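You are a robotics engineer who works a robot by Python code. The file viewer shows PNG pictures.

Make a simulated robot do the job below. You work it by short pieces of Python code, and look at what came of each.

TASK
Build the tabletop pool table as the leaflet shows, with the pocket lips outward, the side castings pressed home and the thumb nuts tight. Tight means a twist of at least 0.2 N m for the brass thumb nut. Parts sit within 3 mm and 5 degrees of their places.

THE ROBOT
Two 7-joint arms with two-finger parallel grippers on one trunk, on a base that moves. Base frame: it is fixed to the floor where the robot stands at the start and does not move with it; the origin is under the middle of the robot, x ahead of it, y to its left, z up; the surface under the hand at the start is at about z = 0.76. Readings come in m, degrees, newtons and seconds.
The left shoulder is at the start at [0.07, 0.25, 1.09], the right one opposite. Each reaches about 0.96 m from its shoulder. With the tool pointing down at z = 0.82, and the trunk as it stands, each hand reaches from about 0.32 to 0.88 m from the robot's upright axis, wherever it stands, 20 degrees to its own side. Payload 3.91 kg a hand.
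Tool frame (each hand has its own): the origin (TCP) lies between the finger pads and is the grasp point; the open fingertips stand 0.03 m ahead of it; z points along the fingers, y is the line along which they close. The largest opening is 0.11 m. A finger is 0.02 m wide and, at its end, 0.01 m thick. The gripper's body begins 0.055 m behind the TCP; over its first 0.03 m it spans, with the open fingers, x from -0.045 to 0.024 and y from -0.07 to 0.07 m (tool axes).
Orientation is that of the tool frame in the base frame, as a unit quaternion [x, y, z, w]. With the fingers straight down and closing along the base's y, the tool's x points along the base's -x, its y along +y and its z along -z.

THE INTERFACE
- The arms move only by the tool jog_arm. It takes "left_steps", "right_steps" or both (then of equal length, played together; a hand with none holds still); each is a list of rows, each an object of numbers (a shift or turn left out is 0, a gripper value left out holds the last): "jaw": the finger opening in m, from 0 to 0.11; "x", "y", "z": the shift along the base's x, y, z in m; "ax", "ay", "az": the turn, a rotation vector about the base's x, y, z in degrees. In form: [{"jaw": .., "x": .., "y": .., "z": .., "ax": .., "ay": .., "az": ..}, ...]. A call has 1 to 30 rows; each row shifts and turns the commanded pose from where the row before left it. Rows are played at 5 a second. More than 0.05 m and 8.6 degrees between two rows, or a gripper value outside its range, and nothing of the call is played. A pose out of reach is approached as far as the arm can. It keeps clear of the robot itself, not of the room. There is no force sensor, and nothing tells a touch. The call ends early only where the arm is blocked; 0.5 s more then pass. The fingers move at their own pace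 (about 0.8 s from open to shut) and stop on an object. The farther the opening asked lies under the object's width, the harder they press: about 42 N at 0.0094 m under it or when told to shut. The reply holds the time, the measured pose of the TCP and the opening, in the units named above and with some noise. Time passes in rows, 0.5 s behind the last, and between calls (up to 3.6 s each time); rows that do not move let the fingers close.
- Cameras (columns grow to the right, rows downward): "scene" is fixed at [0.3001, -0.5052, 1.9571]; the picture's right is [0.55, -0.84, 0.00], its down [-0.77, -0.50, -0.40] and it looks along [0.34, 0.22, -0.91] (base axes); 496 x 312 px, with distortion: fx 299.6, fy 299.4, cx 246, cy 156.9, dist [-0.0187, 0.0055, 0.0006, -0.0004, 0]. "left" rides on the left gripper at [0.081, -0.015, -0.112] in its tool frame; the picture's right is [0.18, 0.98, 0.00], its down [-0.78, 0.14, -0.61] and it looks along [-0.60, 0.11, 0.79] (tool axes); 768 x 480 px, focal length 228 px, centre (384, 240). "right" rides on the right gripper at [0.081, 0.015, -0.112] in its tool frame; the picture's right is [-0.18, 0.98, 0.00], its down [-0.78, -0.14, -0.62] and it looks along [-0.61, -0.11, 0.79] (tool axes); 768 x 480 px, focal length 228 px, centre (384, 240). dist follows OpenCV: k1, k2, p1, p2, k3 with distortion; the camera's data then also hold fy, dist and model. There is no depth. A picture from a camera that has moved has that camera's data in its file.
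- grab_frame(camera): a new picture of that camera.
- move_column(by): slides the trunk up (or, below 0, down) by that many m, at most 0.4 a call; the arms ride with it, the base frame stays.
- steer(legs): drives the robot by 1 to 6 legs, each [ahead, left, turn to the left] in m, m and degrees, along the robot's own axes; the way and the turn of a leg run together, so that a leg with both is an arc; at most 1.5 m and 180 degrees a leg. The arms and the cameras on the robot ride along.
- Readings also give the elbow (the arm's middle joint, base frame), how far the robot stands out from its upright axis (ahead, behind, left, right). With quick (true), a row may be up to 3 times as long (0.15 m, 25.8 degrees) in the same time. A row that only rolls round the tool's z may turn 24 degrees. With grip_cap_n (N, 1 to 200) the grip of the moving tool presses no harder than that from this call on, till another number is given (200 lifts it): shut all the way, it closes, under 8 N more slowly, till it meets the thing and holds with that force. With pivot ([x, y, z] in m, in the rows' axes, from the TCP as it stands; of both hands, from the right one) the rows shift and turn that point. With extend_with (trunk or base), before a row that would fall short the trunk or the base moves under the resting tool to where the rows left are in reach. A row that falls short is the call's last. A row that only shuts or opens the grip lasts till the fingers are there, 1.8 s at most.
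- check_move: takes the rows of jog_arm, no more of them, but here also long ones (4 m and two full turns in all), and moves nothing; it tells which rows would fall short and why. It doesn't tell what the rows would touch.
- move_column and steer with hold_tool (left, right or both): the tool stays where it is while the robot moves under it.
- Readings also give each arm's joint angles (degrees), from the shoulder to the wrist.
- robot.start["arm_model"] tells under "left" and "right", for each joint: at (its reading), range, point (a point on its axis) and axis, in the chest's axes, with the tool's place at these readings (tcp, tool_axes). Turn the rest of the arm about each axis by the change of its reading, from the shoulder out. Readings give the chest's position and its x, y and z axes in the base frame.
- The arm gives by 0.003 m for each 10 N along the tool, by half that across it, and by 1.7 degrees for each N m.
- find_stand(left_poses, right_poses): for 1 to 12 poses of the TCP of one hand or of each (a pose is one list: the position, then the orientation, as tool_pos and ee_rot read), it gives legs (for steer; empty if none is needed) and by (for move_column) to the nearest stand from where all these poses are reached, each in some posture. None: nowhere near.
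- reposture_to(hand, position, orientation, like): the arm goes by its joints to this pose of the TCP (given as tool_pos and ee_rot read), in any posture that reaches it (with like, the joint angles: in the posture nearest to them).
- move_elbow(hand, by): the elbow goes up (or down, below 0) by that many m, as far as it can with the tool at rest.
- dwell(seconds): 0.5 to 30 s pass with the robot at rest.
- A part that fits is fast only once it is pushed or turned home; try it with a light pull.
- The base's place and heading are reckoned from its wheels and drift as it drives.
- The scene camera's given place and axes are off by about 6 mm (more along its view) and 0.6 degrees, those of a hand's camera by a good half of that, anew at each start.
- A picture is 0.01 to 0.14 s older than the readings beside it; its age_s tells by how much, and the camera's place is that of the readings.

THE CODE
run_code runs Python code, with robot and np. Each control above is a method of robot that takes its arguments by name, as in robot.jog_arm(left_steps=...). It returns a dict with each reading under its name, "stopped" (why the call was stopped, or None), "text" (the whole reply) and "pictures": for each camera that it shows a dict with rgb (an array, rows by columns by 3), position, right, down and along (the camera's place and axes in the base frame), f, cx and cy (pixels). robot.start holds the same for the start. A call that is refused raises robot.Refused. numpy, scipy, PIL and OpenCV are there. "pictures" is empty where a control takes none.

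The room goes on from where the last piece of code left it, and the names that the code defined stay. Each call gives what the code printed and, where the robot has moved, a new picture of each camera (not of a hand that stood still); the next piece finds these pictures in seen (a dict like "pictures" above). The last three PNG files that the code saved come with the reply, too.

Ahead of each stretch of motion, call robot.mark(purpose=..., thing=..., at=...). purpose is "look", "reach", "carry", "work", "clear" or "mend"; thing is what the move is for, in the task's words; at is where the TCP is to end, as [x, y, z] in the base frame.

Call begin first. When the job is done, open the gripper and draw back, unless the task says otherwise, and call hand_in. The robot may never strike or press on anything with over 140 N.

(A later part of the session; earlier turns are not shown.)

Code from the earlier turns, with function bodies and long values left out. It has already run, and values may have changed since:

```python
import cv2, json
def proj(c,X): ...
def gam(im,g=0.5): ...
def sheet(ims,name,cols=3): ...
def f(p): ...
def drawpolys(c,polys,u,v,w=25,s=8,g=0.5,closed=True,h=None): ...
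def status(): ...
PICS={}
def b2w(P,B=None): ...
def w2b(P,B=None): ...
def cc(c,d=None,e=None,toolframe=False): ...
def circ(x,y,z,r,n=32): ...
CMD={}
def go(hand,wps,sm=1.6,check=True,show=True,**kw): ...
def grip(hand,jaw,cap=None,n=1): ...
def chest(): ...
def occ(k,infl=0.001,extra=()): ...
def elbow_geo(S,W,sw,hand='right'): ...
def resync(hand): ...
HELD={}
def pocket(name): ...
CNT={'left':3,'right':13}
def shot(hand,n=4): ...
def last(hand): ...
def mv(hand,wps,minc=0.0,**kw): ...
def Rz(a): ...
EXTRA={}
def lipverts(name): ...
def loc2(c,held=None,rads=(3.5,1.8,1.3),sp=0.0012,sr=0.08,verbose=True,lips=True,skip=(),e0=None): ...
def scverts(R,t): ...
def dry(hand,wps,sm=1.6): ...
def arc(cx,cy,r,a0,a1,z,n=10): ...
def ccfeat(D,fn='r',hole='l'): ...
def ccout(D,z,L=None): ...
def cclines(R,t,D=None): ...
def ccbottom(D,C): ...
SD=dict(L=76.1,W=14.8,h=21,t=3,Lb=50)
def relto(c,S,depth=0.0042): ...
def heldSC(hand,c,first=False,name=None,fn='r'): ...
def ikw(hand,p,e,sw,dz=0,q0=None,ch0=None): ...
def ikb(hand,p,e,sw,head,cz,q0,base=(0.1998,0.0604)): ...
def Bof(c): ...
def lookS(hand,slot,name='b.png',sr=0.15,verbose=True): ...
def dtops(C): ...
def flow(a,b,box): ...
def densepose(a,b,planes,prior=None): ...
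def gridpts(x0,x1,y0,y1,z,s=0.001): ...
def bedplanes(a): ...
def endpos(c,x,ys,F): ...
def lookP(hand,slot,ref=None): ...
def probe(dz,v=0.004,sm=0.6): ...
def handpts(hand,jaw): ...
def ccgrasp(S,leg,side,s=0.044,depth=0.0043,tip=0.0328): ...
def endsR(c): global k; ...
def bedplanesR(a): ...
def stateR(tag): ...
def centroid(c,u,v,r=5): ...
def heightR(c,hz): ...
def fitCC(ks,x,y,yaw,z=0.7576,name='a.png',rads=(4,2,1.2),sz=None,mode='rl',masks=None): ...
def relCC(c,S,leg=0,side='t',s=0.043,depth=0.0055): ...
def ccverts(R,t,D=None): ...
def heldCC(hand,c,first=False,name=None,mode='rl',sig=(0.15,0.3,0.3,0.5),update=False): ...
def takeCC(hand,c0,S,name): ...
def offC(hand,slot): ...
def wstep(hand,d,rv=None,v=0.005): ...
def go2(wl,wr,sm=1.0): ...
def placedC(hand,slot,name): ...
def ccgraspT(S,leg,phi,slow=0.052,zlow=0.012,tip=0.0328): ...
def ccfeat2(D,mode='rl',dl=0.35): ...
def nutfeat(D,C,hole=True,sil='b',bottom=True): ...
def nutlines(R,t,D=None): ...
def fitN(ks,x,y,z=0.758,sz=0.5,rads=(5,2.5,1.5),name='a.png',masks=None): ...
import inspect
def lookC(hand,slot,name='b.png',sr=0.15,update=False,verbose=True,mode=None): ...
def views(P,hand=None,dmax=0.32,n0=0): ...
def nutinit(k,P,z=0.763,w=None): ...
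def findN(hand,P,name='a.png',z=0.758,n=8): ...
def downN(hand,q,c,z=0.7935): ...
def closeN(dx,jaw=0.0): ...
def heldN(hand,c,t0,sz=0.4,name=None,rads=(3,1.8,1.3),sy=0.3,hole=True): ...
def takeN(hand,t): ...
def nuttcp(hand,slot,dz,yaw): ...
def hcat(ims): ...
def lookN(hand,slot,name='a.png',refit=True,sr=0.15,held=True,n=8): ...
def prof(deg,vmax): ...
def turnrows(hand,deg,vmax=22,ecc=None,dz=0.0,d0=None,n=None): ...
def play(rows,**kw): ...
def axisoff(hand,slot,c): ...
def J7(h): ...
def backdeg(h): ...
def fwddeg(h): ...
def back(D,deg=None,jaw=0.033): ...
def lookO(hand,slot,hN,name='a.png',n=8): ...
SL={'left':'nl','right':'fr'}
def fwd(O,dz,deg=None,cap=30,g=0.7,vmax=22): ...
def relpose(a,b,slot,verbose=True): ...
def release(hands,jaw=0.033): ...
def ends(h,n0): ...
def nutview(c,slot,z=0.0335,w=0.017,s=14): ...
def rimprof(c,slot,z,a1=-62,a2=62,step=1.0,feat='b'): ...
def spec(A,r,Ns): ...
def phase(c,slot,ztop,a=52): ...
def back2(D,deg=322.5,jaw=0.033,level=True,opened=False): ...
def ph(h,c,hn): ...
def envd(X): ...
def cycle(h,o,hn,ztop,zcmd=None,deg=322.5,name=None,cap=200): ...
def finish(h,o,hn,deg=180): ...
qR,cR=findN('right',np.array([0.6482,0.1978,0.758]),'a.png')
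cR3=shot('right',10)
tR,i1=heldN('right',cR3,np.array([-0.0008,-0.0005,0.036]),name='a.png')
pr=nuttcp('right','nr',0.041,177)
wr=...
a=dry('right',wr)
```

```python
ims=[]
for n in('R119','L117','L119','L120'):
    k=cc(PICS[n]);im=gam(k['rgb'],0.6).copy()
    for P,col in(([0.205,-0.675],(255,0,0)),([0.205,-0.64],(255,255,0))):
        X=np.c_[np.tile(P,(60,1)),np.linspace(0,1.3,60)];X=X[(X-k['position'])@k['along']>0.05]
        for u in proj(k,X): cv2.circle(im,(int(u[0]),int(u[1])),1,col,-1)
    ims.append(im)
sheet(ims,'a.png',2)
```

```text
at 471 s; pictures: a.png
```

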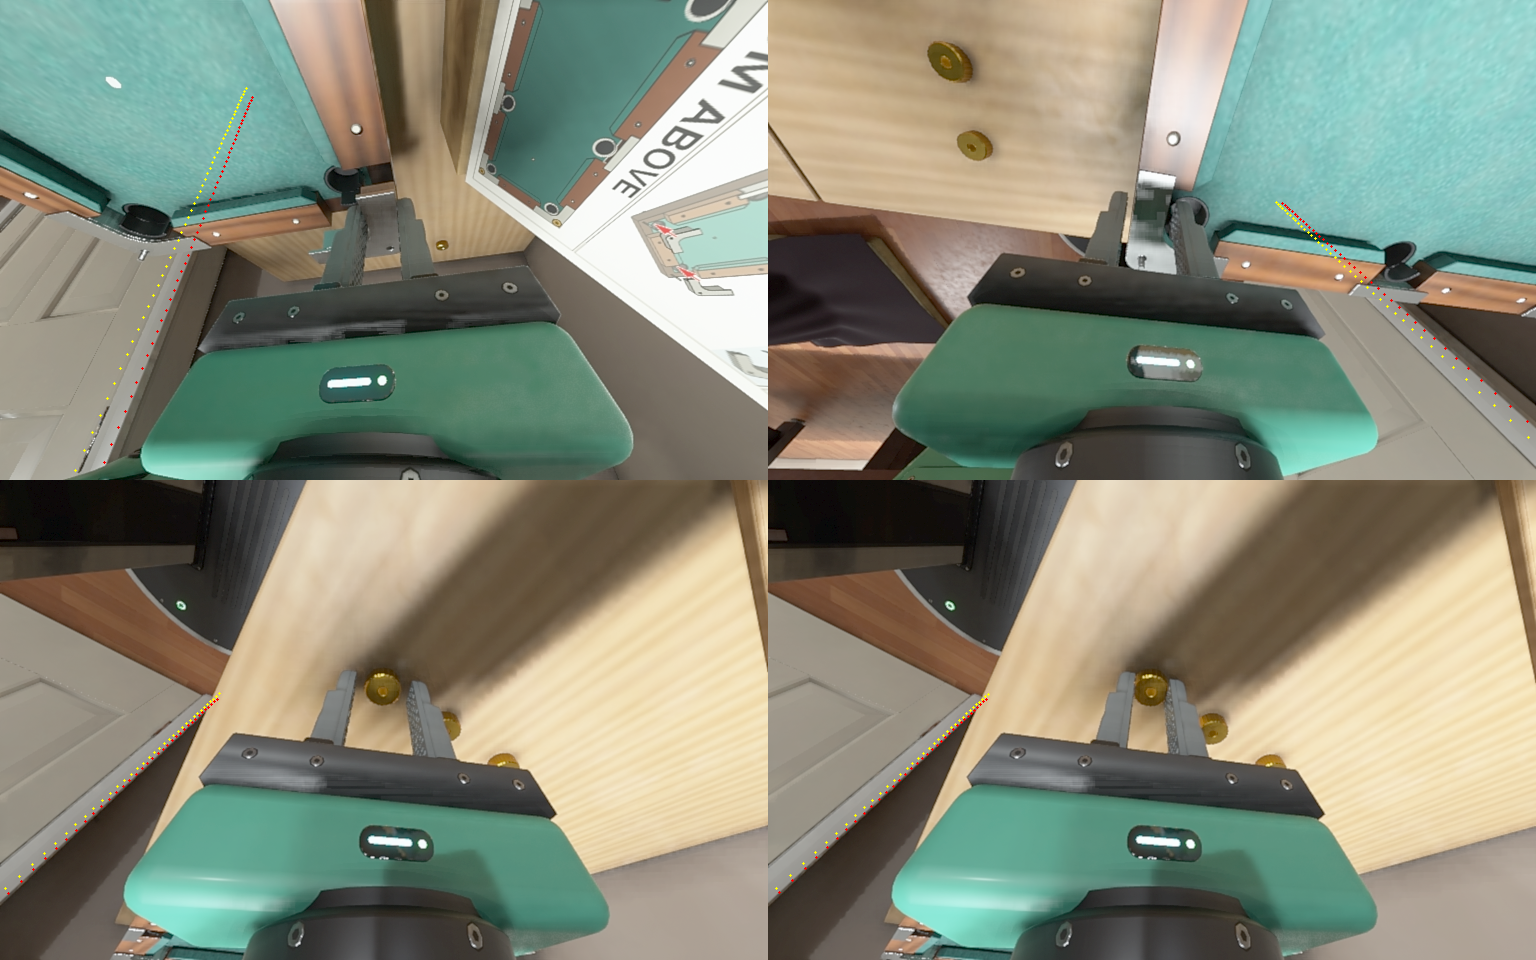

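```python
def azprof(n,z0,z1,a0,a1,dist):
    k=cc(PICS[n]);C=k['position'];A=np.radians(np.linspace(a0,a1,900));Z=np.linspace(z1,z0,300)
    X=np.stack([C[0]+dist*np.cos(A)[None].repeat(300,0),C[1]+dist*np.sin(A)[None].repeat(300,0),Z[:,None].repeat(900,1)],-1);u=proj(k,X.reshape(-1,3)).reshape(300,900,2).astype(np.float32)
    im=gam(cv2.remap(k['rgb'],u[...,0],u[...,1],cv2.INTER_CUBIC),0.6).copy()
    for a in range(int(a0)+1,int(a1)+1):
        x=int((a-a0)/(a1-a0)*899);cv2.line(im,(x,0),(x,8),(255,0,0),1)
        if a%2==0: cv2.putText(im,str(a),(x-14,22),0,0.45,(255,0,0),1)
    print(n,C.round(4),np.degrees(np.arctan2(-0.675-C[1],0.205-C[0])).round(2));return im
sheet([azprof('R119',0.6,1.15,-156,-132,0.65),azprof('L119',0.1,1.1,-116,-96,0.96),azprof('L117',0.3,1.1,-128,-108,0.8)],'a.png',1)
```

```text
R119 [ 0.7508 -0.2707  0.9854] -143.47
L119 [0.4593 0.2562 0.9054] -105.28
L117 [0.5813 0.0422 0.993 ] -117.69
at 471 s; pictures: a.png
```

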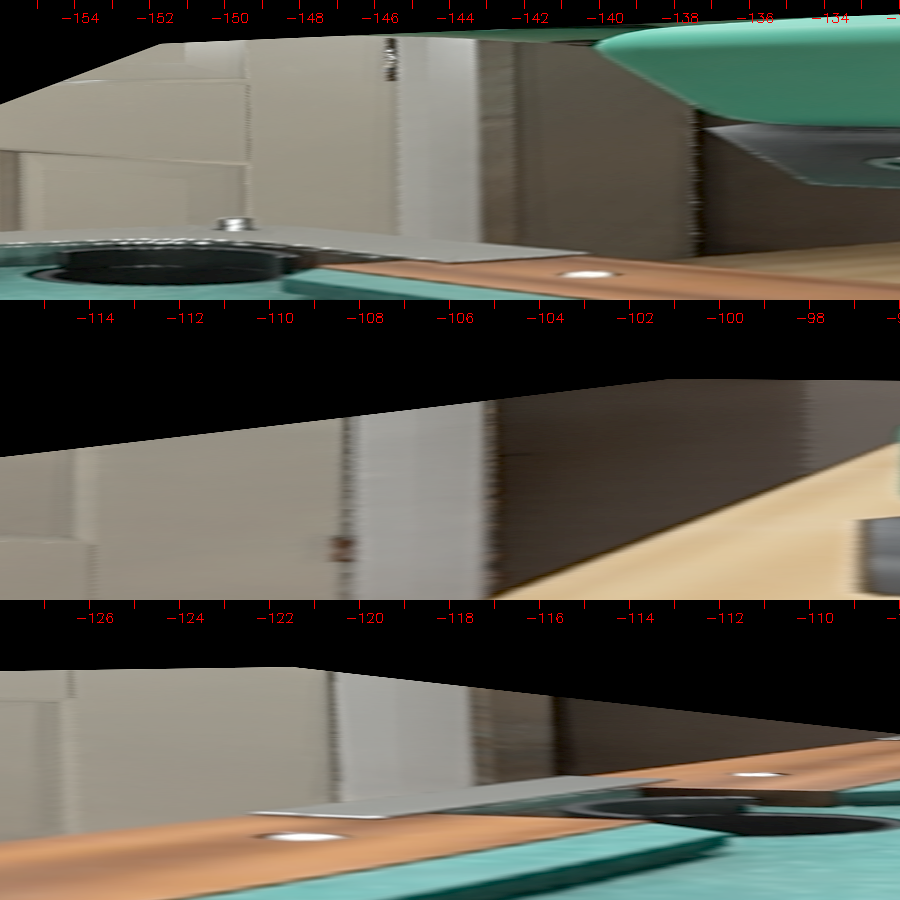

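```python
robot.mark(purpose='carry',thing='last brass thumb nut',at=[float(v) for v in pr-[0,0,0.014]])
mv('right',wr)
dr_,cR4=lookN('right','nr','a.png');status()
```

```text
clear: {'tip-bench': (3.4, 0), 'part-bench': (0.4, 0), 'elbow-rail': (46.6, 0), 'elbow-door': (26.5, 20), 'tip-stud': (10.0, 27), 'part-stud': (7.0, 27)} of 28
right [ 0.4551 -0.4444  0.9069] [177.14   0.34   0.01] gap 0.0232 | meas-cmd mm [0.8 0.3 1.9] deg [0.01 0.34 0.14] | elb [0.1004, -0.5331, 1.159] q [80.5, 126.5, -90.3, 139.0, 87.8, -80.7, -159.7] t 477.3
right nut in hand [-0.8  -0.82 36.24] (0.26, 42)
loc 298 [0.05 0.01 0.08] [ 1.32 -1.1  -0.81] sd [0.15 0.07 0.25] mad 0.19 
right nut-stud [ 1.93 -0.78 42.07] tilt [177.22   0.35  -0.04] J7 -159.7
left [0.6796 0.4706 1.0206] [-169.9     0.02    0.23] gap 0.0498 q [103.3, 68.1, -92.1, 111.9, 98.5, -97.3, -130.4] elb [0.3818, 0.6891, 1.16]
right [ 0.4551 -0.4444  0.9069] [177.14   0.34   0.01] gap 0.0232 q [80.5, 126.5, -90.3, 139.0, 87.8, -80.7, -159.7] elb [0.1004, -0.5331, 1.159]
t 477.3 chest [0.202, 0.0589, 1.1209] base [0.2012, 0.0613, 4.8] out [0.618, 0.29, 0.687, 0.651]
at 477 s; pictures: scene, right, a.png
```

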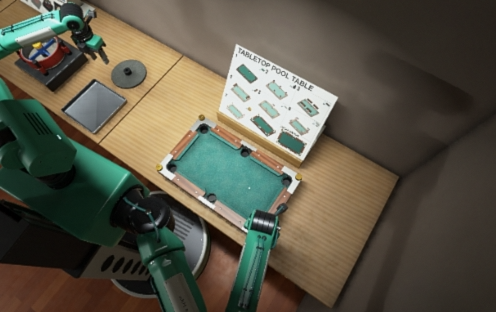

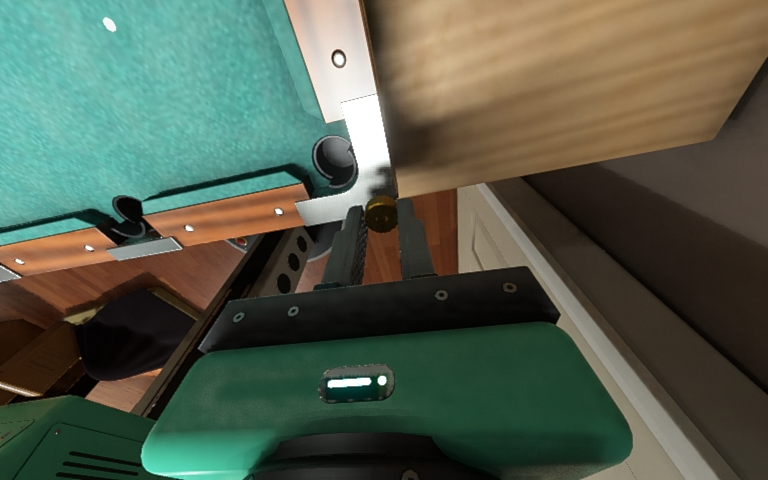

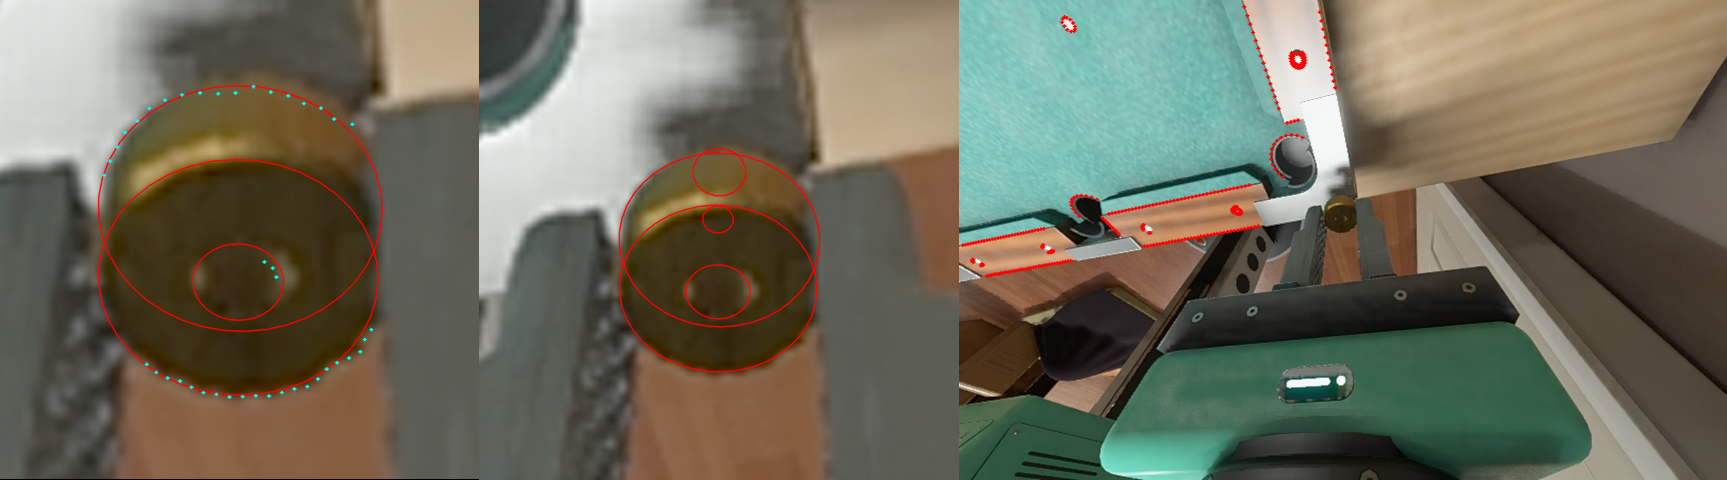

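```python
go('right',[wstep('right',[-0.0014,0.0006,0.0368-dr_[2]],v=0.003)],sm=1.0,check=False)
dr_,cR4=lookN('right','nr',None,refit=False)
```

```text
right [ 0.4542 -0.4455  0.899 ] [177.14   0.34   0.01] gap 0.0232 | meas-cmd mm [ 0.5 -1.7 -2.6] deg [ 0.  0. -0.] | elb [0.0998, -0.5351, 1.1573] q [80.1, 126.5, -91.5, 139.0, 86.9, -79.7, -159.6] t 478.3
loc 295 [0.1  0.01 0.07] [0.83 0.03 0.48] sd [0.14 0.07 0.24] mad 0.20 
right nut-stud [ 0.53 -0.71 35.46] tilt [177.21   0.36  -0.09] J7 -159.6
at 478 s; pictures: scene, right
```

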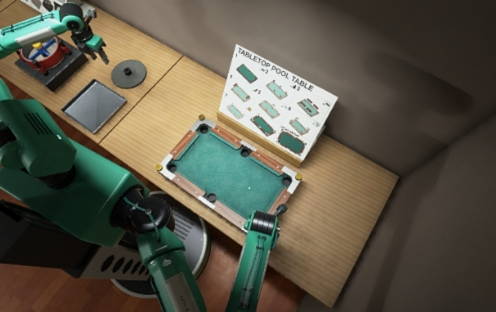

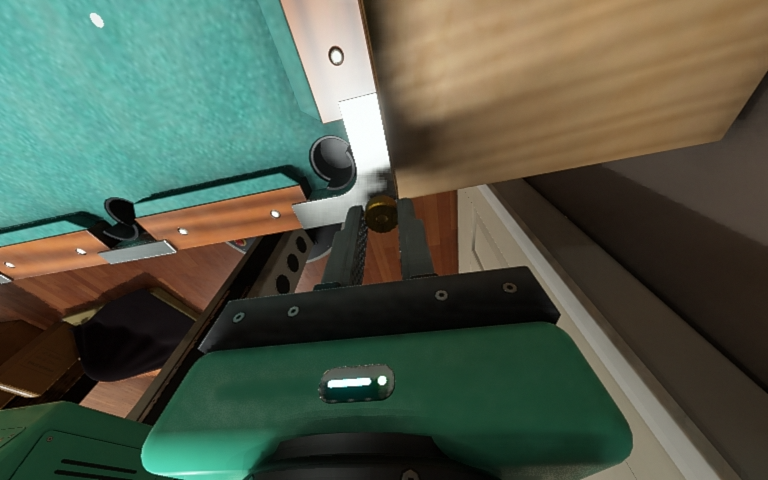

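```python
resync('right')
go('right',[dict(d=[-0.0004,0.0005,-0.001],n=1),dict(d=[0,0,-0.0045],v=0.002)],sm=1.0,check=False)
dr_,cR4=lookN('right','nr','a.png')
```

```text
right [ 0.4537 -0.4447  0.8958] [177.14   0.35  -0.11] gap 0.0232 | meas-cmd mm [-0.1  0.3  2.3] deg [ 0.12  0.   -0.  ] | elb [0.1016, -0.5351, 1.1618] q [79.9, 126.3, -92.3, 138.9, 86.3, -78.9, -159.5] t 479.5
right nut in hand [-0.6  -0.73 36.07] (0.24, 34)
loc 286 [0.06 0.   0.06] [ 1.38 -0.57 -0.75] sd [0.14 0.07 0.25] mad 0.20 
right nut-stud [ 0.59 -0.48 31.03] tilt [177.2    0.35  -0.16] J7 -159.5
at 480 s; pictures: scene, right, a.png
```

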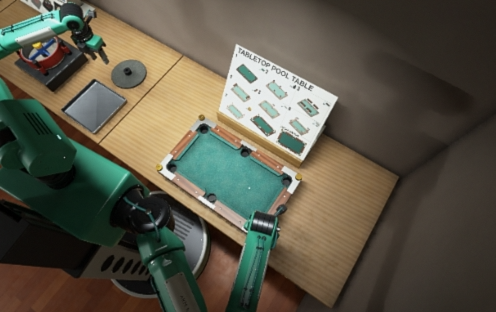

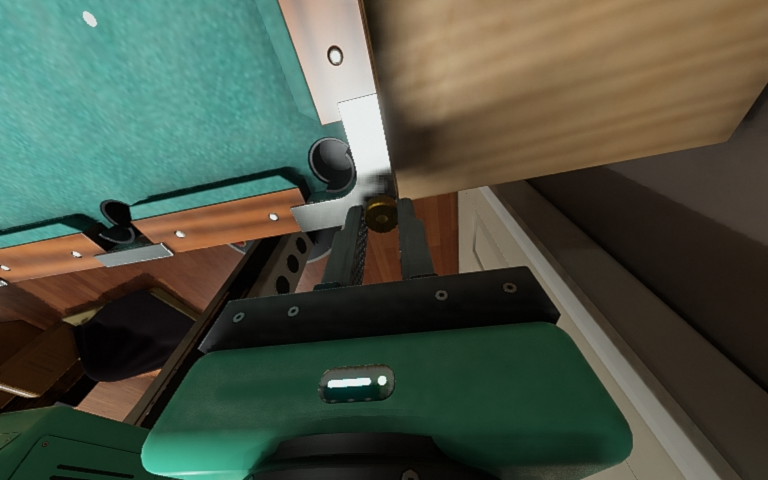

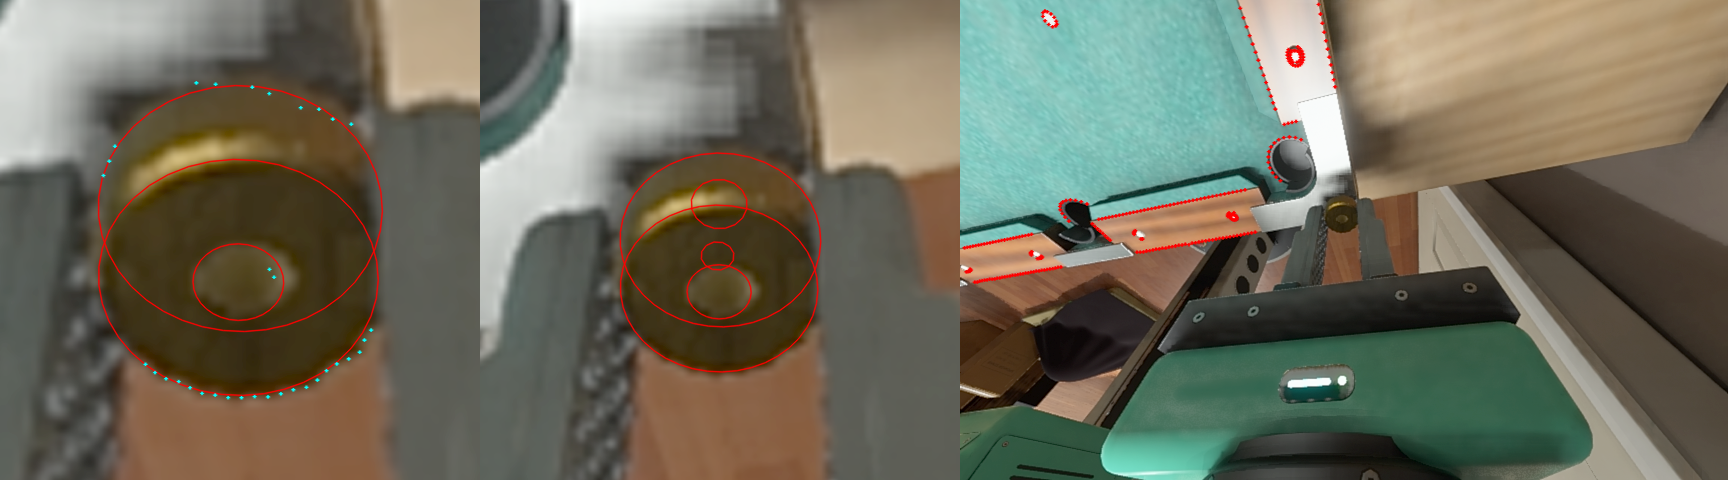

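```python
robot.mark(purpose='work',thing='last brass thumb nut',at=[0.454,-0.444,0.884])
play({'right':[dict(x=-0.0001,y=0.0001,z=-0.0021)]*3+turnrows('right',-322.5,20,ecc=HELD['right']['t']-[0,-0.00055,0])})
dr_,cR4=lookN('right','nr','a.png');oR=axisoff('right','nr',cR4);print(oR*1e3)
```

```text
right [ 0.454  -0.4438  0.8897] [-145.31    0.11   -0.03] gap 0.0228 q [91.7, 127.0, -98.9, 139.0, 83.7, -85.9, 162.5]
right nut in hand [-0.27 -0.25 35.68] (0.21, 44)
loc 203 [ 0.16 -0.11  0.07] [ 0.8  -0.12 -0.61] sd [0.13 0.11 0.23] mad 0.28 
right nut-stud [ 0.26  0.51 25.06] tilt [-145.24   -0.07   -0.1 ] J7 162.5
[ 0.56156576  0.71167471 61.05702742]
at 484 s; pictures: scene, right, a.png
```

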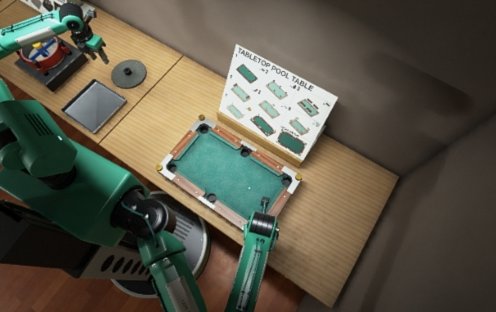

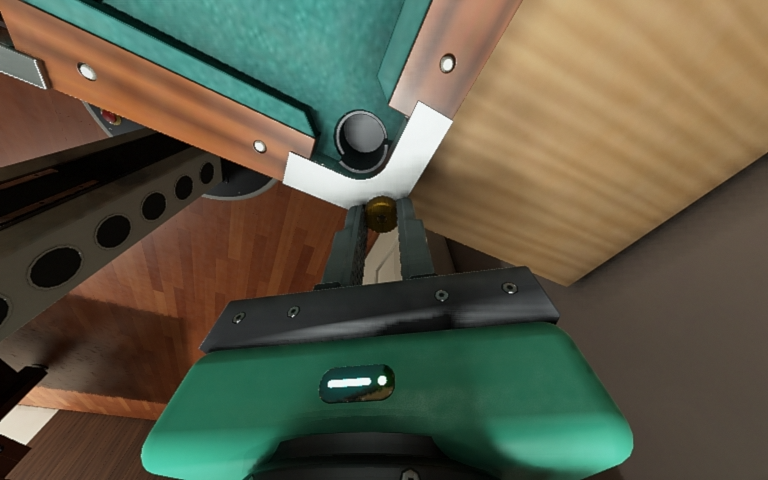

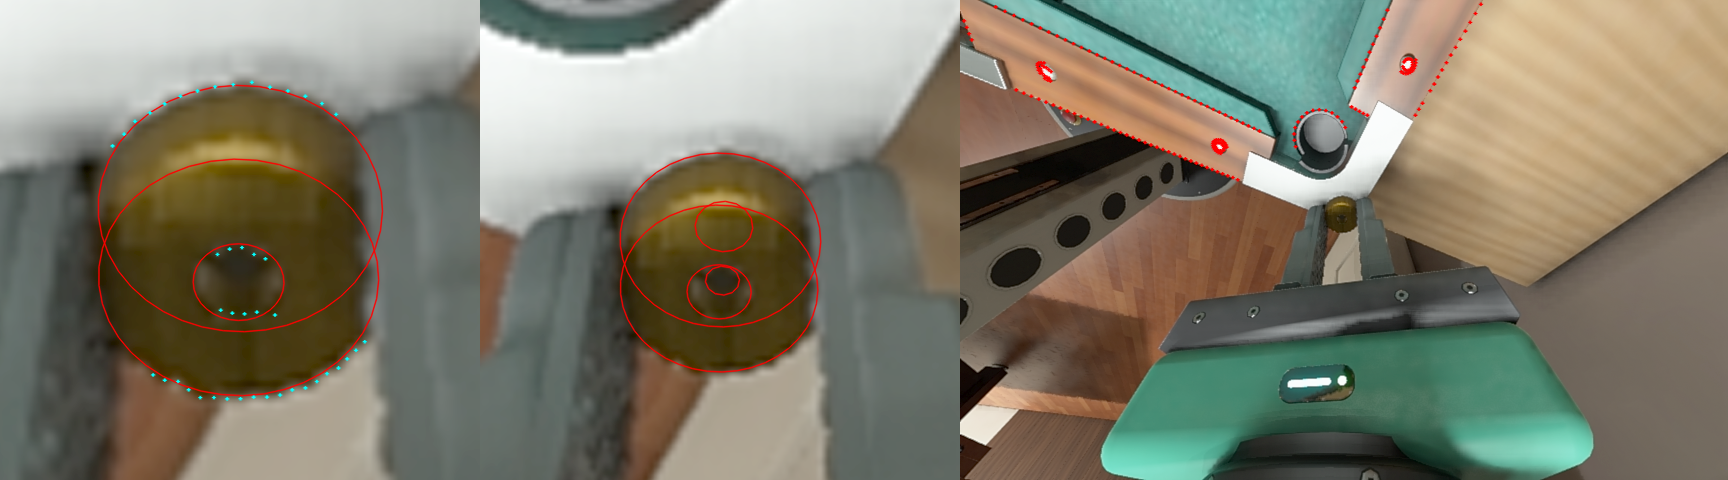

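```python
def cycle(h,o,hn,ztop,deg=322.5,name=None,cap=200):
    release([h]);o=axisoff(h,SL[h],last(h))
    back2({h:[-o[0]*.6,-o[1]*.6,float(np.clip(ztop-o[2],-0.003,0.001))]},deg=deg,opened=True)
    o,n,c=lookO(h,SL[h],hn,None)
    fwd({h:o},{h:float(np.clip(ztop-0.0009-o[2],-0.0012,0.0))},g=0.5,deg={h:-deg},cap=cap)
    o,n,c=lookO(h,SL[h],hn-0.0009,name);ph(h,c,hn-0.0009);return o,n,c
oR,nR,c=cycle('right',oR,0.0253,0.0585)
oR,nR,c=cycle('right',oR,0.0244,0.0576)
oR,nR,c=cycle('right',oR,0.0235,0.0570,name='a.png')
```

```text
right [ 0.4537 -0.4456  0.8883] [-145.31    0.11   -0.03] gap 0.0325 q [91.7, 127.0, -99.0, 139.0, 83.6, -85.8, 162.4]
right J7 162.5 162.4 rel rot [-0.004  0.055 -0.027] shift [ 0.28 -0.8  -0.82] n 4232 cost 0.92 | loc [ 0.02 -0.   -0.05  0.2  -0.78 -0.85]
   twist ~ 0.02 N m
right [ 0.4543 -0.4434  0.886 ] [177.36   0.46   0.13] gap 0.0325 q [79.1, 126.0, -93.1, 139.2, 85.1, -77.7, -159.0]
loc 269 [-0.   -0.03  0.05] [0.59 0.14 0.72] sd [0.12 0.07 0.24] mad 0.20 
right axis-stud, tcp height [ 0.76  1.35 58.69] nut [-0.01 -0.03 24.98] (0.14, 40) e [177.41   0.43   0.13] J7 -159.0
right [ 0.452  -0.4441  0.8863] [-145.56    0.12   -0.4 ] gap 0.022 q [92.4, 127.1, -99.9, 138.8, 83.4, -86.0, 162.4]
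right turned -322.5 yaw deficit -0.43
loc 206 [ 0.19 -0.14  0.06] [ 2.25 -0.3  -0.61] sd [0.12 0.11 0.23] mad 0.31 
right axis-stud, tcp height [-0.08  0.41 57.66] nut [-0.    0.01 23.75] (0.15, 30) e [-145.5    -0.1    -0.47] J7 162.4
    right knurl world 2.2 hand 12.7 amp 0.18 res 0.34 r 11.51
right [ 0.4532 -0.4446  0.8854] [-145.2     0.12   -0.4 ] gap 0.0335 q [92.3, 127.2, -100.2, 138.9, 83.1, -85.7, 162.1]
right J7 162.4 162.1 rel rot [ 0.02  -0.045  0.331] shift [-0.61  0.13 -2.11] n 4141 cost 0.92 | loc [ 0.02  0.03  0.34 -0.52  0.07 -2.01]
   twist ~ -0.19 N m
right [ 0.4527 -0.4434  0.8865] [177.48   0.46   0.01] gap 0.0335 q [79.4, 126.3, -93.0, 139.1, 85.5, -78.1, -159.6]
loc 257 [ 0.04 -0.05 -0.02] [ 0.29 -1.12 -0.22] sd [0.12 0.08 0.24] mad 0.17 
right axis-stud, tcp height [-1.12  0.17 58.25] nut [-0.   -0.01 24.44] (0.16, 34) e [177.46   0.41  -0.03] J7 -159.6
right [ 0.4547 -0.4438  0.8852] [-145.45    0.23   -0.43] gap 0.0229 q [93.0, 127.0, -100.8, 138.8, 82.8, -86.0, 162.3]
right turned -322.5 yaw deficit -0.44
loc 207 [ 0.18 -0.15  0.23] [ 0.04 -0.31 -0.14] sd [0.12 0.11 0.23] mad 0.29 
right axis-stud, tcp height [ 0.35  0.67 57.03] nut [-0.    0.01 22.78] (0.18, 25) e [-145.22    0.     -0.49] J7 162.3
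    right knurl world 3.8 hand 14.0 amp 0.23 res 0.22 r 11.69
right [ 0.4536 -0.4456  0.8859] [-145.56    0.23   -0.43] gap 0.0329 q [93.0, 127.0, -100.7, 138.7, 82.9, -86.1, 162.4]
right J7 162.3 162.4 rel rot [-0.005 -0.002 -0.267] shift [ 0.02 -0.95  0.31] n 4145 cost 0.79 | loc [ 0.01  0.01 -0.24  0.07 -1.02  0.31]
   twist ~ 0.16 N m
right [ 0.4525 -0.4437  0.8852] [177.13   0.57   0.24] gap 0.0329 q [79.9, 125.9, -93.9, 139.0, 84.6, -78.1, -158.9]
loc 265 [0.03 0.01 0.16] [ 1.61 -0.62 -0.09] sd [0.12 0.07 0.25] mad 0.24 
right axis-stud, tcp height [-0.09  0.24 57.09] nut [ 0.   -0.   23.22] (0.22, 38) e [177.29   0.58   0.22] J7 -158.9
right [ 0.453  -0.4435  0.8855] [-145.81    0.37   -0.35] gap 0.0226 q [93.6, 126.9, -101.1, 138.7, 82.7, -86.7, 162.6]
right turned -322.5 yaw deficit -0.46
loc 205 [ 0.2  -0.12  0.22] [ 1.47 -0.81 -1.11] sd [0.12 0.11 0.23] mad 0.34 
right axis-stud, tcp height [ 0.03  0.4  56.36] nut [ 0.    0.   22.14] (0.15, 28) e [-145.59    0.16   -0.45] J7 162.6
    right knurl world 14.3 hand 9.9 amp 0.09 res 0.28 r 11.86
at 510 s; pictures: scene, right, a.png
```

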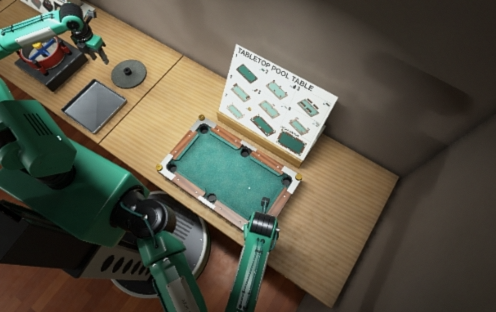

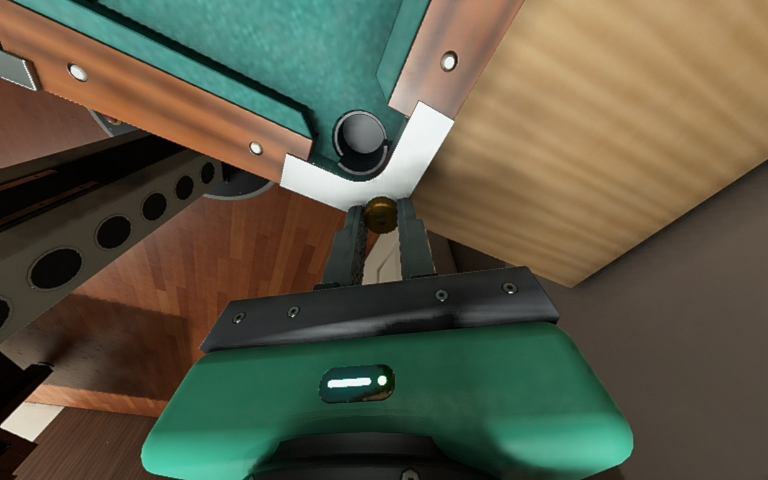

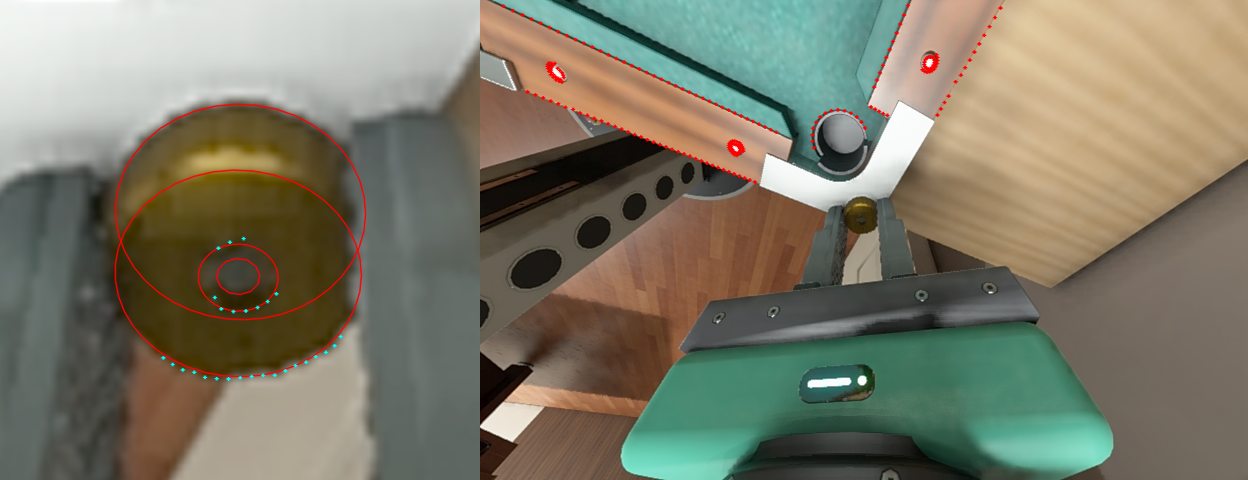

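```python
oR,nR,c=finish('right',oR,0.0224,deg=172.5)
tq=release(['right']);oR,nR,c=lookO('right','nr',0.022,'a.png')
```

```text
right [ 0.4527 -0.4437  0.8854] [27.18 -0.03  0.36] gap 0.0329 q [85.4, 126.6, -96.8, 138.8, 84.3, -81.1, -10.1]
loc 276 [-0.08 -0.23  0.2 ] [ 0.42 -0.8  -0.29] sd [0.3  0.37 0.45] mad 0.16 
right axis-stud, tcp height [-0.54 -0.75 57.09] nut [-0.   -0.04 22.95] (0.21, 56) e [27.38  0.14  0.18] J7 -10.1
right [ 0.4542 -0.443   0.8842] [-145.09    0.19   -0.54] gap 0.0225 q [92.4, 126.9, -100.5, 138.8, 82.9, -85.6, 162.2]
loc 204 [ 0.1  -0.15  0.06] [ 0.73 -0.99 -0.86] sd [0.12 0.1  0.23] mad 0.32 
right axis-stud, tcp height [ 0.53  0.8  55.31] nut [-0.    0.   21.64] (0.14, 20) e [-145.03    0.01   -0.54] J7 162.2
    right knurl world 0.4 hand 10.5 amp 0.28 res 0.38 r 11.66
right [ 0.4535 -0.4456  0.8846] [-145.2     0.19   -0.54] gap 0.0332 q [92.4, 126.8, -100.3, 138.6, 83.1, -85.7, 162.1]
right J7 162.2 162.1 rel rot [-0.027  0.035 -0.091] shift [ 1.1  -1.09  0.73] n 4113 cost 0.88 | loc [ 0.06  0.   -0.09  1.01 -1.24  0.4 ]
   twist ~ 0.05 N m
loc 199 [ 0.16 -0.15  0.08] [ 2.45  0.37 -0.87] sd [0.12 0.1  0.23] mad 0.30 
right axis-stud, tcp height [ 1.54 -0.4  55.7 ] nut [ 0.    0.   21.59] (0.18, 33) e [-145.11   -0.03   -0.59] J7 162.1
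at 518 s; pictures: scene, right, a.png
```

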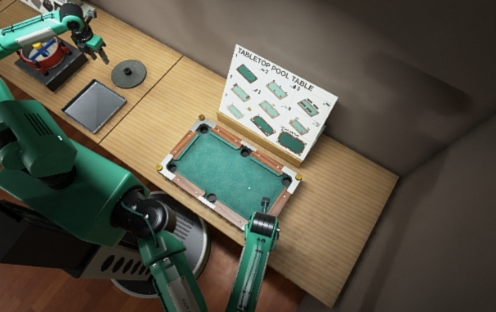

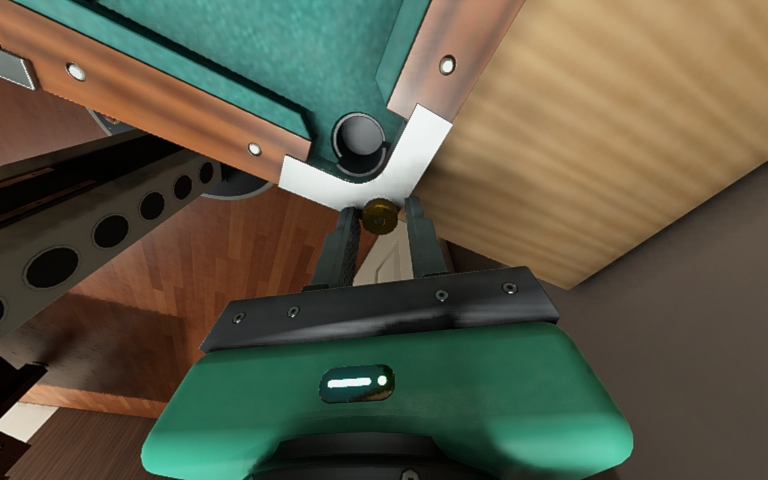

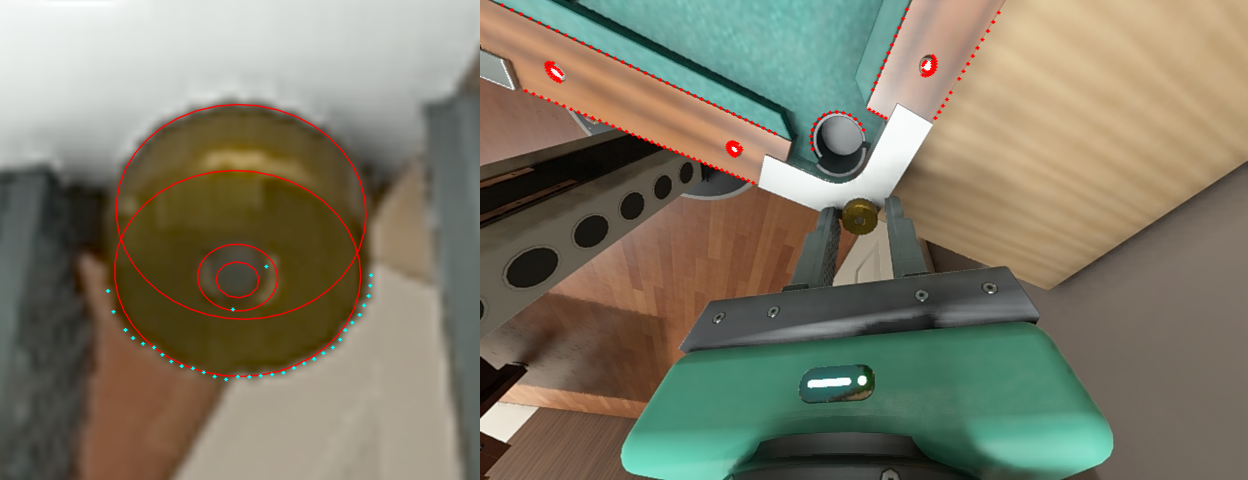

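```python
cprev=c
oR,nR,c=finish('right',oR,0.022,deg=157.5)
tq=release(['right']);oR,nR,c=lookO('right','nr',0.0214,'a.png');ph('right',c,0.0214);ph('right',cprev,0.0214)
```

```text
right [ 0.4528 -0.4421  0.8847] [12.4   0.13  0.1 ] gap 0.0332 q [86.5, 126.7, -97.8, 139.1, 83.3, -81.3, 5.1]
loc 262 [-0.02 -0.04  0.13] [ 0.44 -0.92  0.42] sd [0.22 0.28 0.36] mad 0.19 
right axis-stud, tcp height [-0.49  0.62 57.09] nut [-0.01 -0.03 22.34] (0.23, 45) e [12.53  0.16  0.08] J7 5.1
right [ 0.4532 -0.4438  0.8855] [-145.09   -0.22    0.07] gap 0.0226 q [93.2, 127.4, -101.1, 139.1, 82.2, -85.6, 162.2]
loc 204 [ 0.1  -0.14  0.06] [ 1.3  -0.19 -1.23] sd [0.12 0.1  0.22] mad 0.26 
right axis-stud, tcp height [ 0.45  0.66 56.24] nut [-0.01  0.01 21.56] (0.16, 22) e [-145.02   -0.39    0.07] J7 162.2
    right knurl world 2.3 hand 12.3 amp 0.05 res 0.33 r 11.71
right [ 0.4517 -0.4439  0.8858] [-145.2    -0.08    0.14] gap 0.0328 q [93.1, 127.4, -101.0, 139.2, 82.2, -85.7, 162.2]
right J7 162.2 162.2 rel rot [-0.01   0.104 -0.138] shift [-0.74  0.31  0.58] n 4129 cost 0.65 | loc [-0.06  0.08 -0.15 -0.79  0.41  0.65]
   twist ~ 0.08 N m
loc 207 [ 0.19 -0.14  0.02] [ 2.01  0.32 -0.89] sd [0.12 0.1  0.23] mad 0.28 
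right axis-stud, tcp height [-0.38  1.05 56.88] nut [-0.02  0.06 21.9 ] (0.23, 48) e [-145.18   -0.3     0.06] J7 162.2
    right knurl world 2.4 hand 12.6 amp 0.05 res 0.38 r 12.23
    right knurl world 3.5 hand 13.6 amp 0.14 res 0.30 r 12.26
at 525 s; pictures: scene, a.png
```

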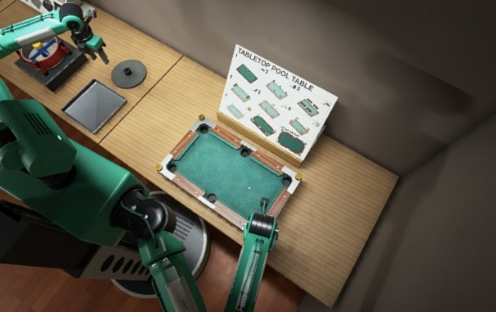

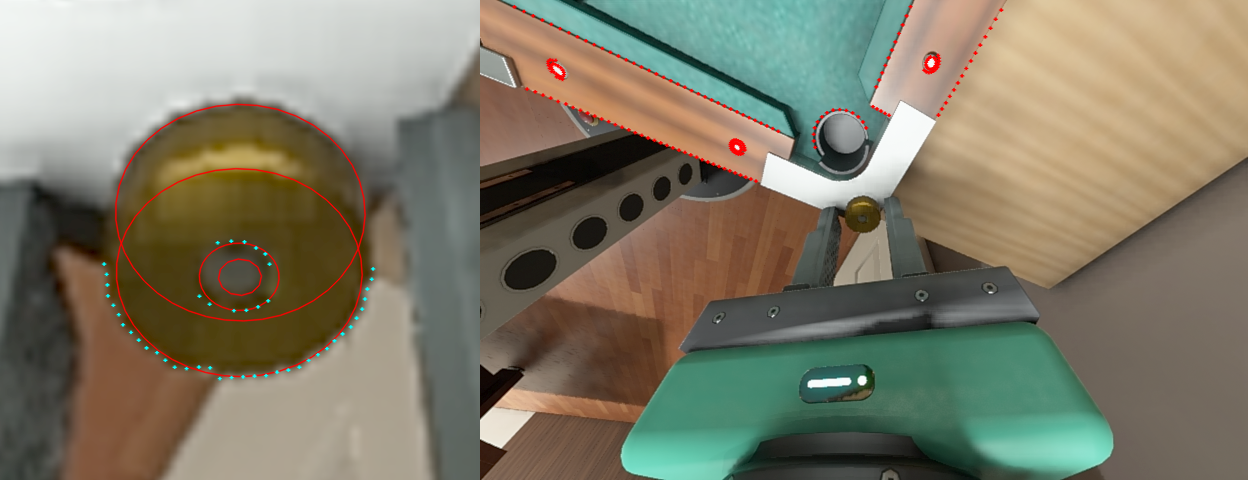

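```python
h='right';A0=last(h)
play({h:[dict(x=0.0002,y=-0.0005,jaw=0.029),{'jaw':0.0},{'x':0.0}]},grip_cap_n=200)
A=shot(h,12);loc2(A,sr=0.15,verbose=False);print('close',end=' ');relpose(A0,A,'nr')
play({h:turnrows(h,-7,4)})
B=shot(h,12);loc2(B,sr=0.15,verbose=False);print('turn',end=' ');relpose(A,B,'nr');ph(h,A,0.0216);ph(h,B,0.0216)
```

```text
right [ 0.4528 -0.4436  0.8854] [-145.2   -0.     0. ] gap 0.0226 q [93.1, 127.4, -100.9, 139.0, 82.4, -85.8, 162.1]
close rel rot [ 0.032  0.035 -0.012] shift [ 0.23 -0.75  0.3 ] n 4105 cost 0.68 | loc [ 0.03  0.12 -0.01  0.3  -0.8   0.3 ]
right [ 0.4513 -0.4439  0.886 ] [-151.62    0.08   -0.14] gap 0.0225 q [93.5, 127.5, -100.7, 139.0, 82.7, -86.4, 168.2]
turn rel rot [ 0.045 -0.117 -6.215] shift [-0.75 -0.31 -0.27] n 4094 cost 2.52 | loc [ 0.    0.22 -6.24 -0.56 -0.42 -0.14]
    right knurl world 6.2 hand 1.4 amp 0.38 res 0.25 r 11.99
    right knurl world 12.9 hand 14.3 amp 0.13 res 0.49 r 11.88
at 527 s; pictures: scene, right
```

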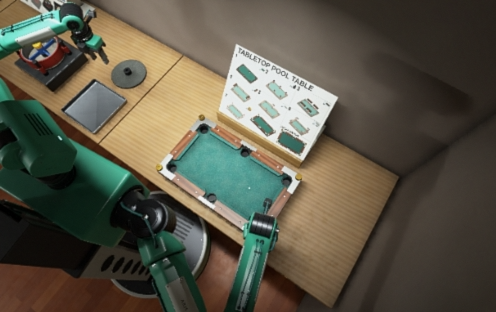

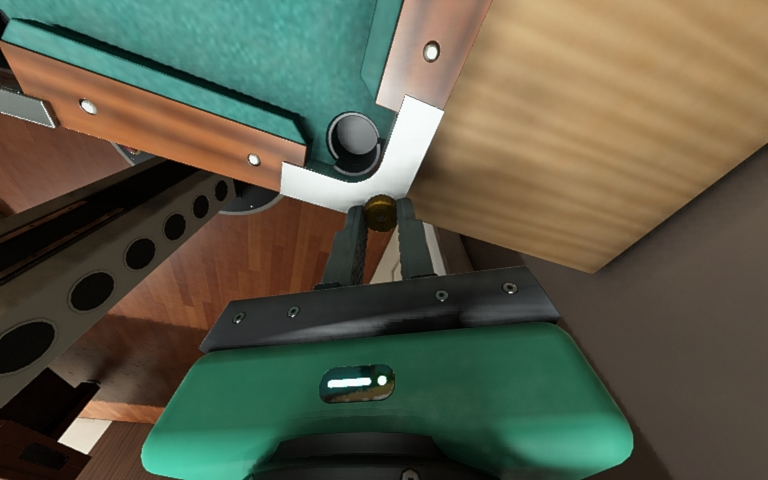

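```python
tq=release(['right']);oR,nR,c=lookO('right','nr',0.0216,'a.png');relpose(A0,c,'nr');ph('right',c,0.0216)
```

```text
right [ 0.4527 -0.4453  0.8839] [-152.09    0.08   -0.14] gap 0.0335 q [93.4, 127.3, -100.8, 138.9, 82.6, -86.4, 168.9]
right J7 168.2 168.9 rel rot [-0.007  0.062 -0.559] shift [ 1.04 -0.2  -0.71] n 4438 cost 1.02 | loc [-0.03 -0.01 -0.54  1.04 -0.16 -0.65]
   twist ~ 0.33 N m
loc 208 [ 0.04 -0.1   0.15] [1.79 0.35 0.52] sd [0.12 0.1  0.24] mad 0.31 
right axis-stud, tcp height [ 0.29 -0.29 56.39] nut [-0.02  0.06 21.72] (0.32, 34) e [-151.95   -0.03   -0.12] J7 168.9
rel rot [ 0.05   0.099 -6.786] shift [ 0.65 -1.27 -0.54] n 4105 cost 2.96 | loc [ 0.02  0.33 -6.77  0.78 -1.37 -0.49]
    right knurl world 7.2 hand 9.2 amp 0.14 res 0.36 r 11.37
at 528 s; pictures: scene, right, a.png
```

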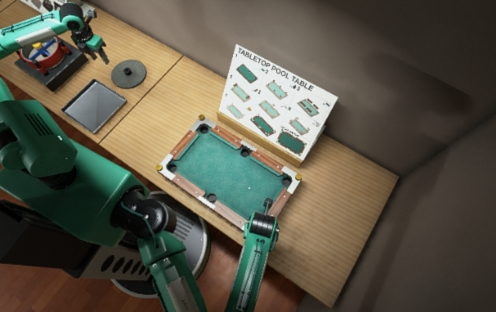

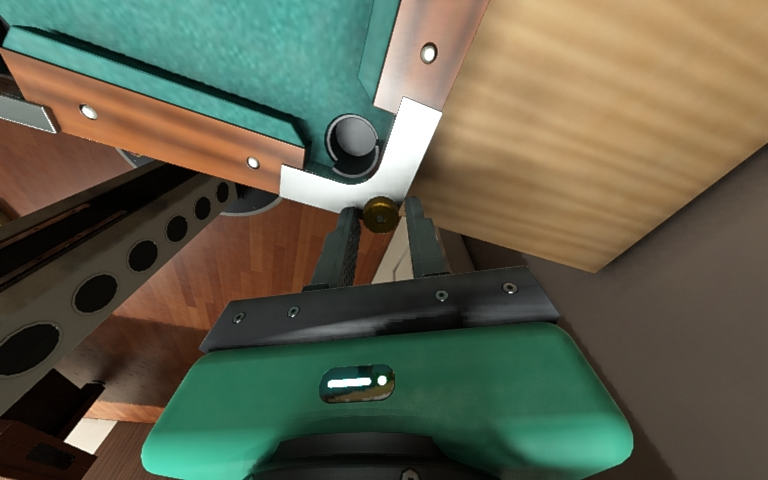

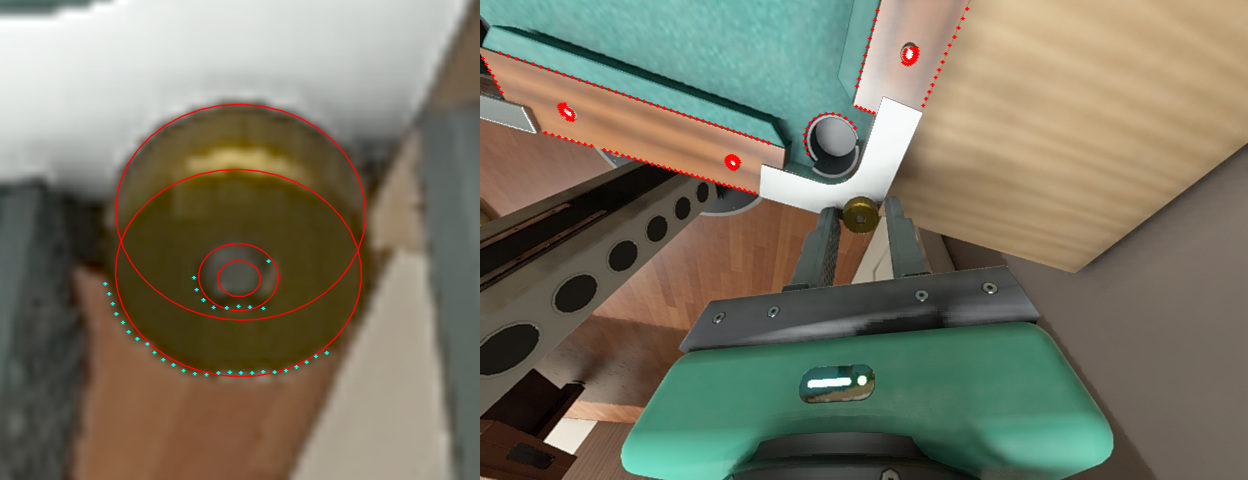

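```python
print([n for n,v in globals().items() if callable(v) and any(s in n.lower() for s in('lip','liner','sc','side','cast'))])
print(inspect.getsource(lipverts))
def best(Pb,n0L,n0R,top=3,emin=25):
    P=b2w(Pb);o=[]
    for h,n0 in(('left',n0L),('right',n0R)):
        for i in range(n0,CNT[h]+1):
            n=h[0].upper()+str(i);c=PICS[n];k=cc(c);d=P-k['position'];z=d@k['along']
            if z<0.04: continue
            X=b2w(circ(Pb[0],Pb[1],Pb[2],0.024,8));u=proj(k,X)
            if u[:,0].min()<5 or u[:,0].max()>762 or u[:,1].min()<5 or u[:,1].max()>474: continue
            if occ(k,0.001)[u[:,1].astype(int),u[:,0].astype(int)].any(): continue
            o.append((round(float(np.linalg.norm(d)),3),n,round(float(np.degrees(np.arcsin(-d[2]/np.linalg.norm(d)))))))
    return sorted(o)
print(CNT)
try: print(POCK)
except Exception as e: print(e)
```

```text
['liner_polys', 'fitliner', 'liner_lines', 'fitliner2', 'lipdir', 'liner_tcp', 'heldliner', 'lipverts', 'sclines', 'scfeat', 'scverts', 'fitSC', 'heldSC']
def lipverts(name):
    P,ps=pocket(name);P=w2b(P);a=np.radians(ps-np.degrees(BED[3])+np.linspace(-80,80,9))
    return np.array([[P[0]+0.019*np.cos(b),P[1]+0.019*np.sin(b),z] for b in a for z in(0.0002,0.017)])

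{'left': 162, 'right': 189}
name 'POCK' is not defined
at 528 s; pictures: none, as the robot has not moved
```

```python
for n in('fl','fm','fr','nl','nm','nr'):
    P,ps=pocket(n);Pb=w2b(P);Pb[2]=0.008;print(n,Pb.round(4),round(ps,1),best(Pb,121,127)[:8])
```

```text
fl [0.1049 0.205  0.008 ] 43.8 [(0.17, 'L156', 69), (0.172, 'L152', 70), (0.173, 'L154', 69), (0.181, 'L150', 70), (0.193, 'L149', 71), (0.303, 'L142', 32), (0.303, 'L143', 32), (0.304, 'L144', 32)]
fm [0.1138 0.     0.008 ] -1.2 [(0.312, 'R142', 30), (0.312, 'R149', 30), (0.313, 'R144', 30), (0.314, 'R138', 31), (0.314, 'R140', 30), (0.319, 'R135', 31), (0.319, 'R136', 31), (0.321, 'R134', 31)]
fr [ 0.1049 -0.205   0.008 ] -46.2 []
nl [-0.1049  0.205   0.008 ] 133.8 [(0.169, 'L133', 68), (0.169, 'L135', 69), (0.169, 'L136', 69), (0.169, 'L137', 69), (0.169, 'L138', 69), (0.171, 'L131', 69), (0.171, 'L140', 69), (0.171, 'L141', 69)]
nm [-0.1138 -0.      0.008 ] 178.8 [(0.307, 'R165', 31), (0.307, 'R173', 31), (0.307, 'R180', 31), (0.308, 'R169', 31), (0.314, 'R161', 32), (0.316, 'R160', 33), (0.32, 'R159', 34), (0.324, 'R175', 29)]
nr [-0.1049 -0.205   0.008 ] -136.2 [(0.163, 'R168', 74), (0.163, 'R176', 73), (0.163, 'R177', 73), (0.164, 'R174', 73), (0.164, 'R178', 73), (0.164, 'R179', 73), (0.164, 'R181', 74), (0.164, 'R182', 74)]
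at 528 s; pictures: none, as the robot has not moved
```

```python
ims=[]
def lipring(P,ps,z,r,al=74): a=np.radians(ps+np.linspace(-al,al,25));return np.c_[P[0]+r*np.cos(a),P[1]+r*np.sin(a),np.full(25,z)]
for n,pn in(('fl','L156'),('fl','L149'),('nl','L137'),('nl','L133'),('nr','R182'),('nr','R189'),('fr','R148'),('fr','R149'),('fm','R149'),('fm','R142'),('nm','R160'),('nm','L140')):
    c=PICS[pn]
    if 'e' not in c: loc2(c,sr=0.15,verbose=False)
    k=cc(c);P,ps=pocket(n);L=[lipring(P,ps,P[2]+0.016,0.0175)];u=proj(k,np.concatenate([circ(P[0],P[1],P[2]+z,0.026,12) for z in(0,0.016)]));lo,hi=u.min(0),u.max(0);w=max(hi-lo)/2
    im=drawpolys(k,[L[0][:2],L[0][-2:],np.array([L[0][0],L[0][0]-[0,0,0.016]]),np.array([L[0][-1],L[0][-1]-[0,0,0.016]])],*((lo+hi)/2),w,200/w,0.45)[:400,:400].copy();cv2.putText(im,n+' '+pn,(5,20),0,0.7,(255,255,0),2);ims.append(im)
sheet(ims,'a.png',4)
print({n:[v.shape for v in E['verts']] for n,E in EXTRA.items()});print(SD)
for n in EXTRA:
    if 'sc' in n or 'side' in n: print(n,np.concatenate(EXTRA[n]['verts']).min(0),np.concatenate(EXTRA[n]['verts']).max(0))
```

```text
{'dtops': [], 'scf': [(12, 3)], 'scn': [(12, 3)], 'ccfl': [(8, 3), (8, 3), (8, 3)], 'ccnr': [(8, 3), (8, 3), (8, 3)], 'ccnl': [(8, 3), (8, 3), (8, 3)], 'ccfr': [(8, 3), (8, 3), (8, 3)], 'nutnl': [(25, 3)], 'nutfr': [(25, 3)], 'nutfl': [(25, 3)], 'nutnr': [(25, 3)]}
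{'L': 76.1, 'W': 14.8, 'h': 21, 't': 3, 'Lb': 50}
scf [ 0.135   -0.03805  0.     ] [0.1498  0.03805 0.021  ]
scn [-0.1498  -0.03805  0.     ] [-0.135    0.03805  0.021  ]
at 528 s; pictures: a.png
```

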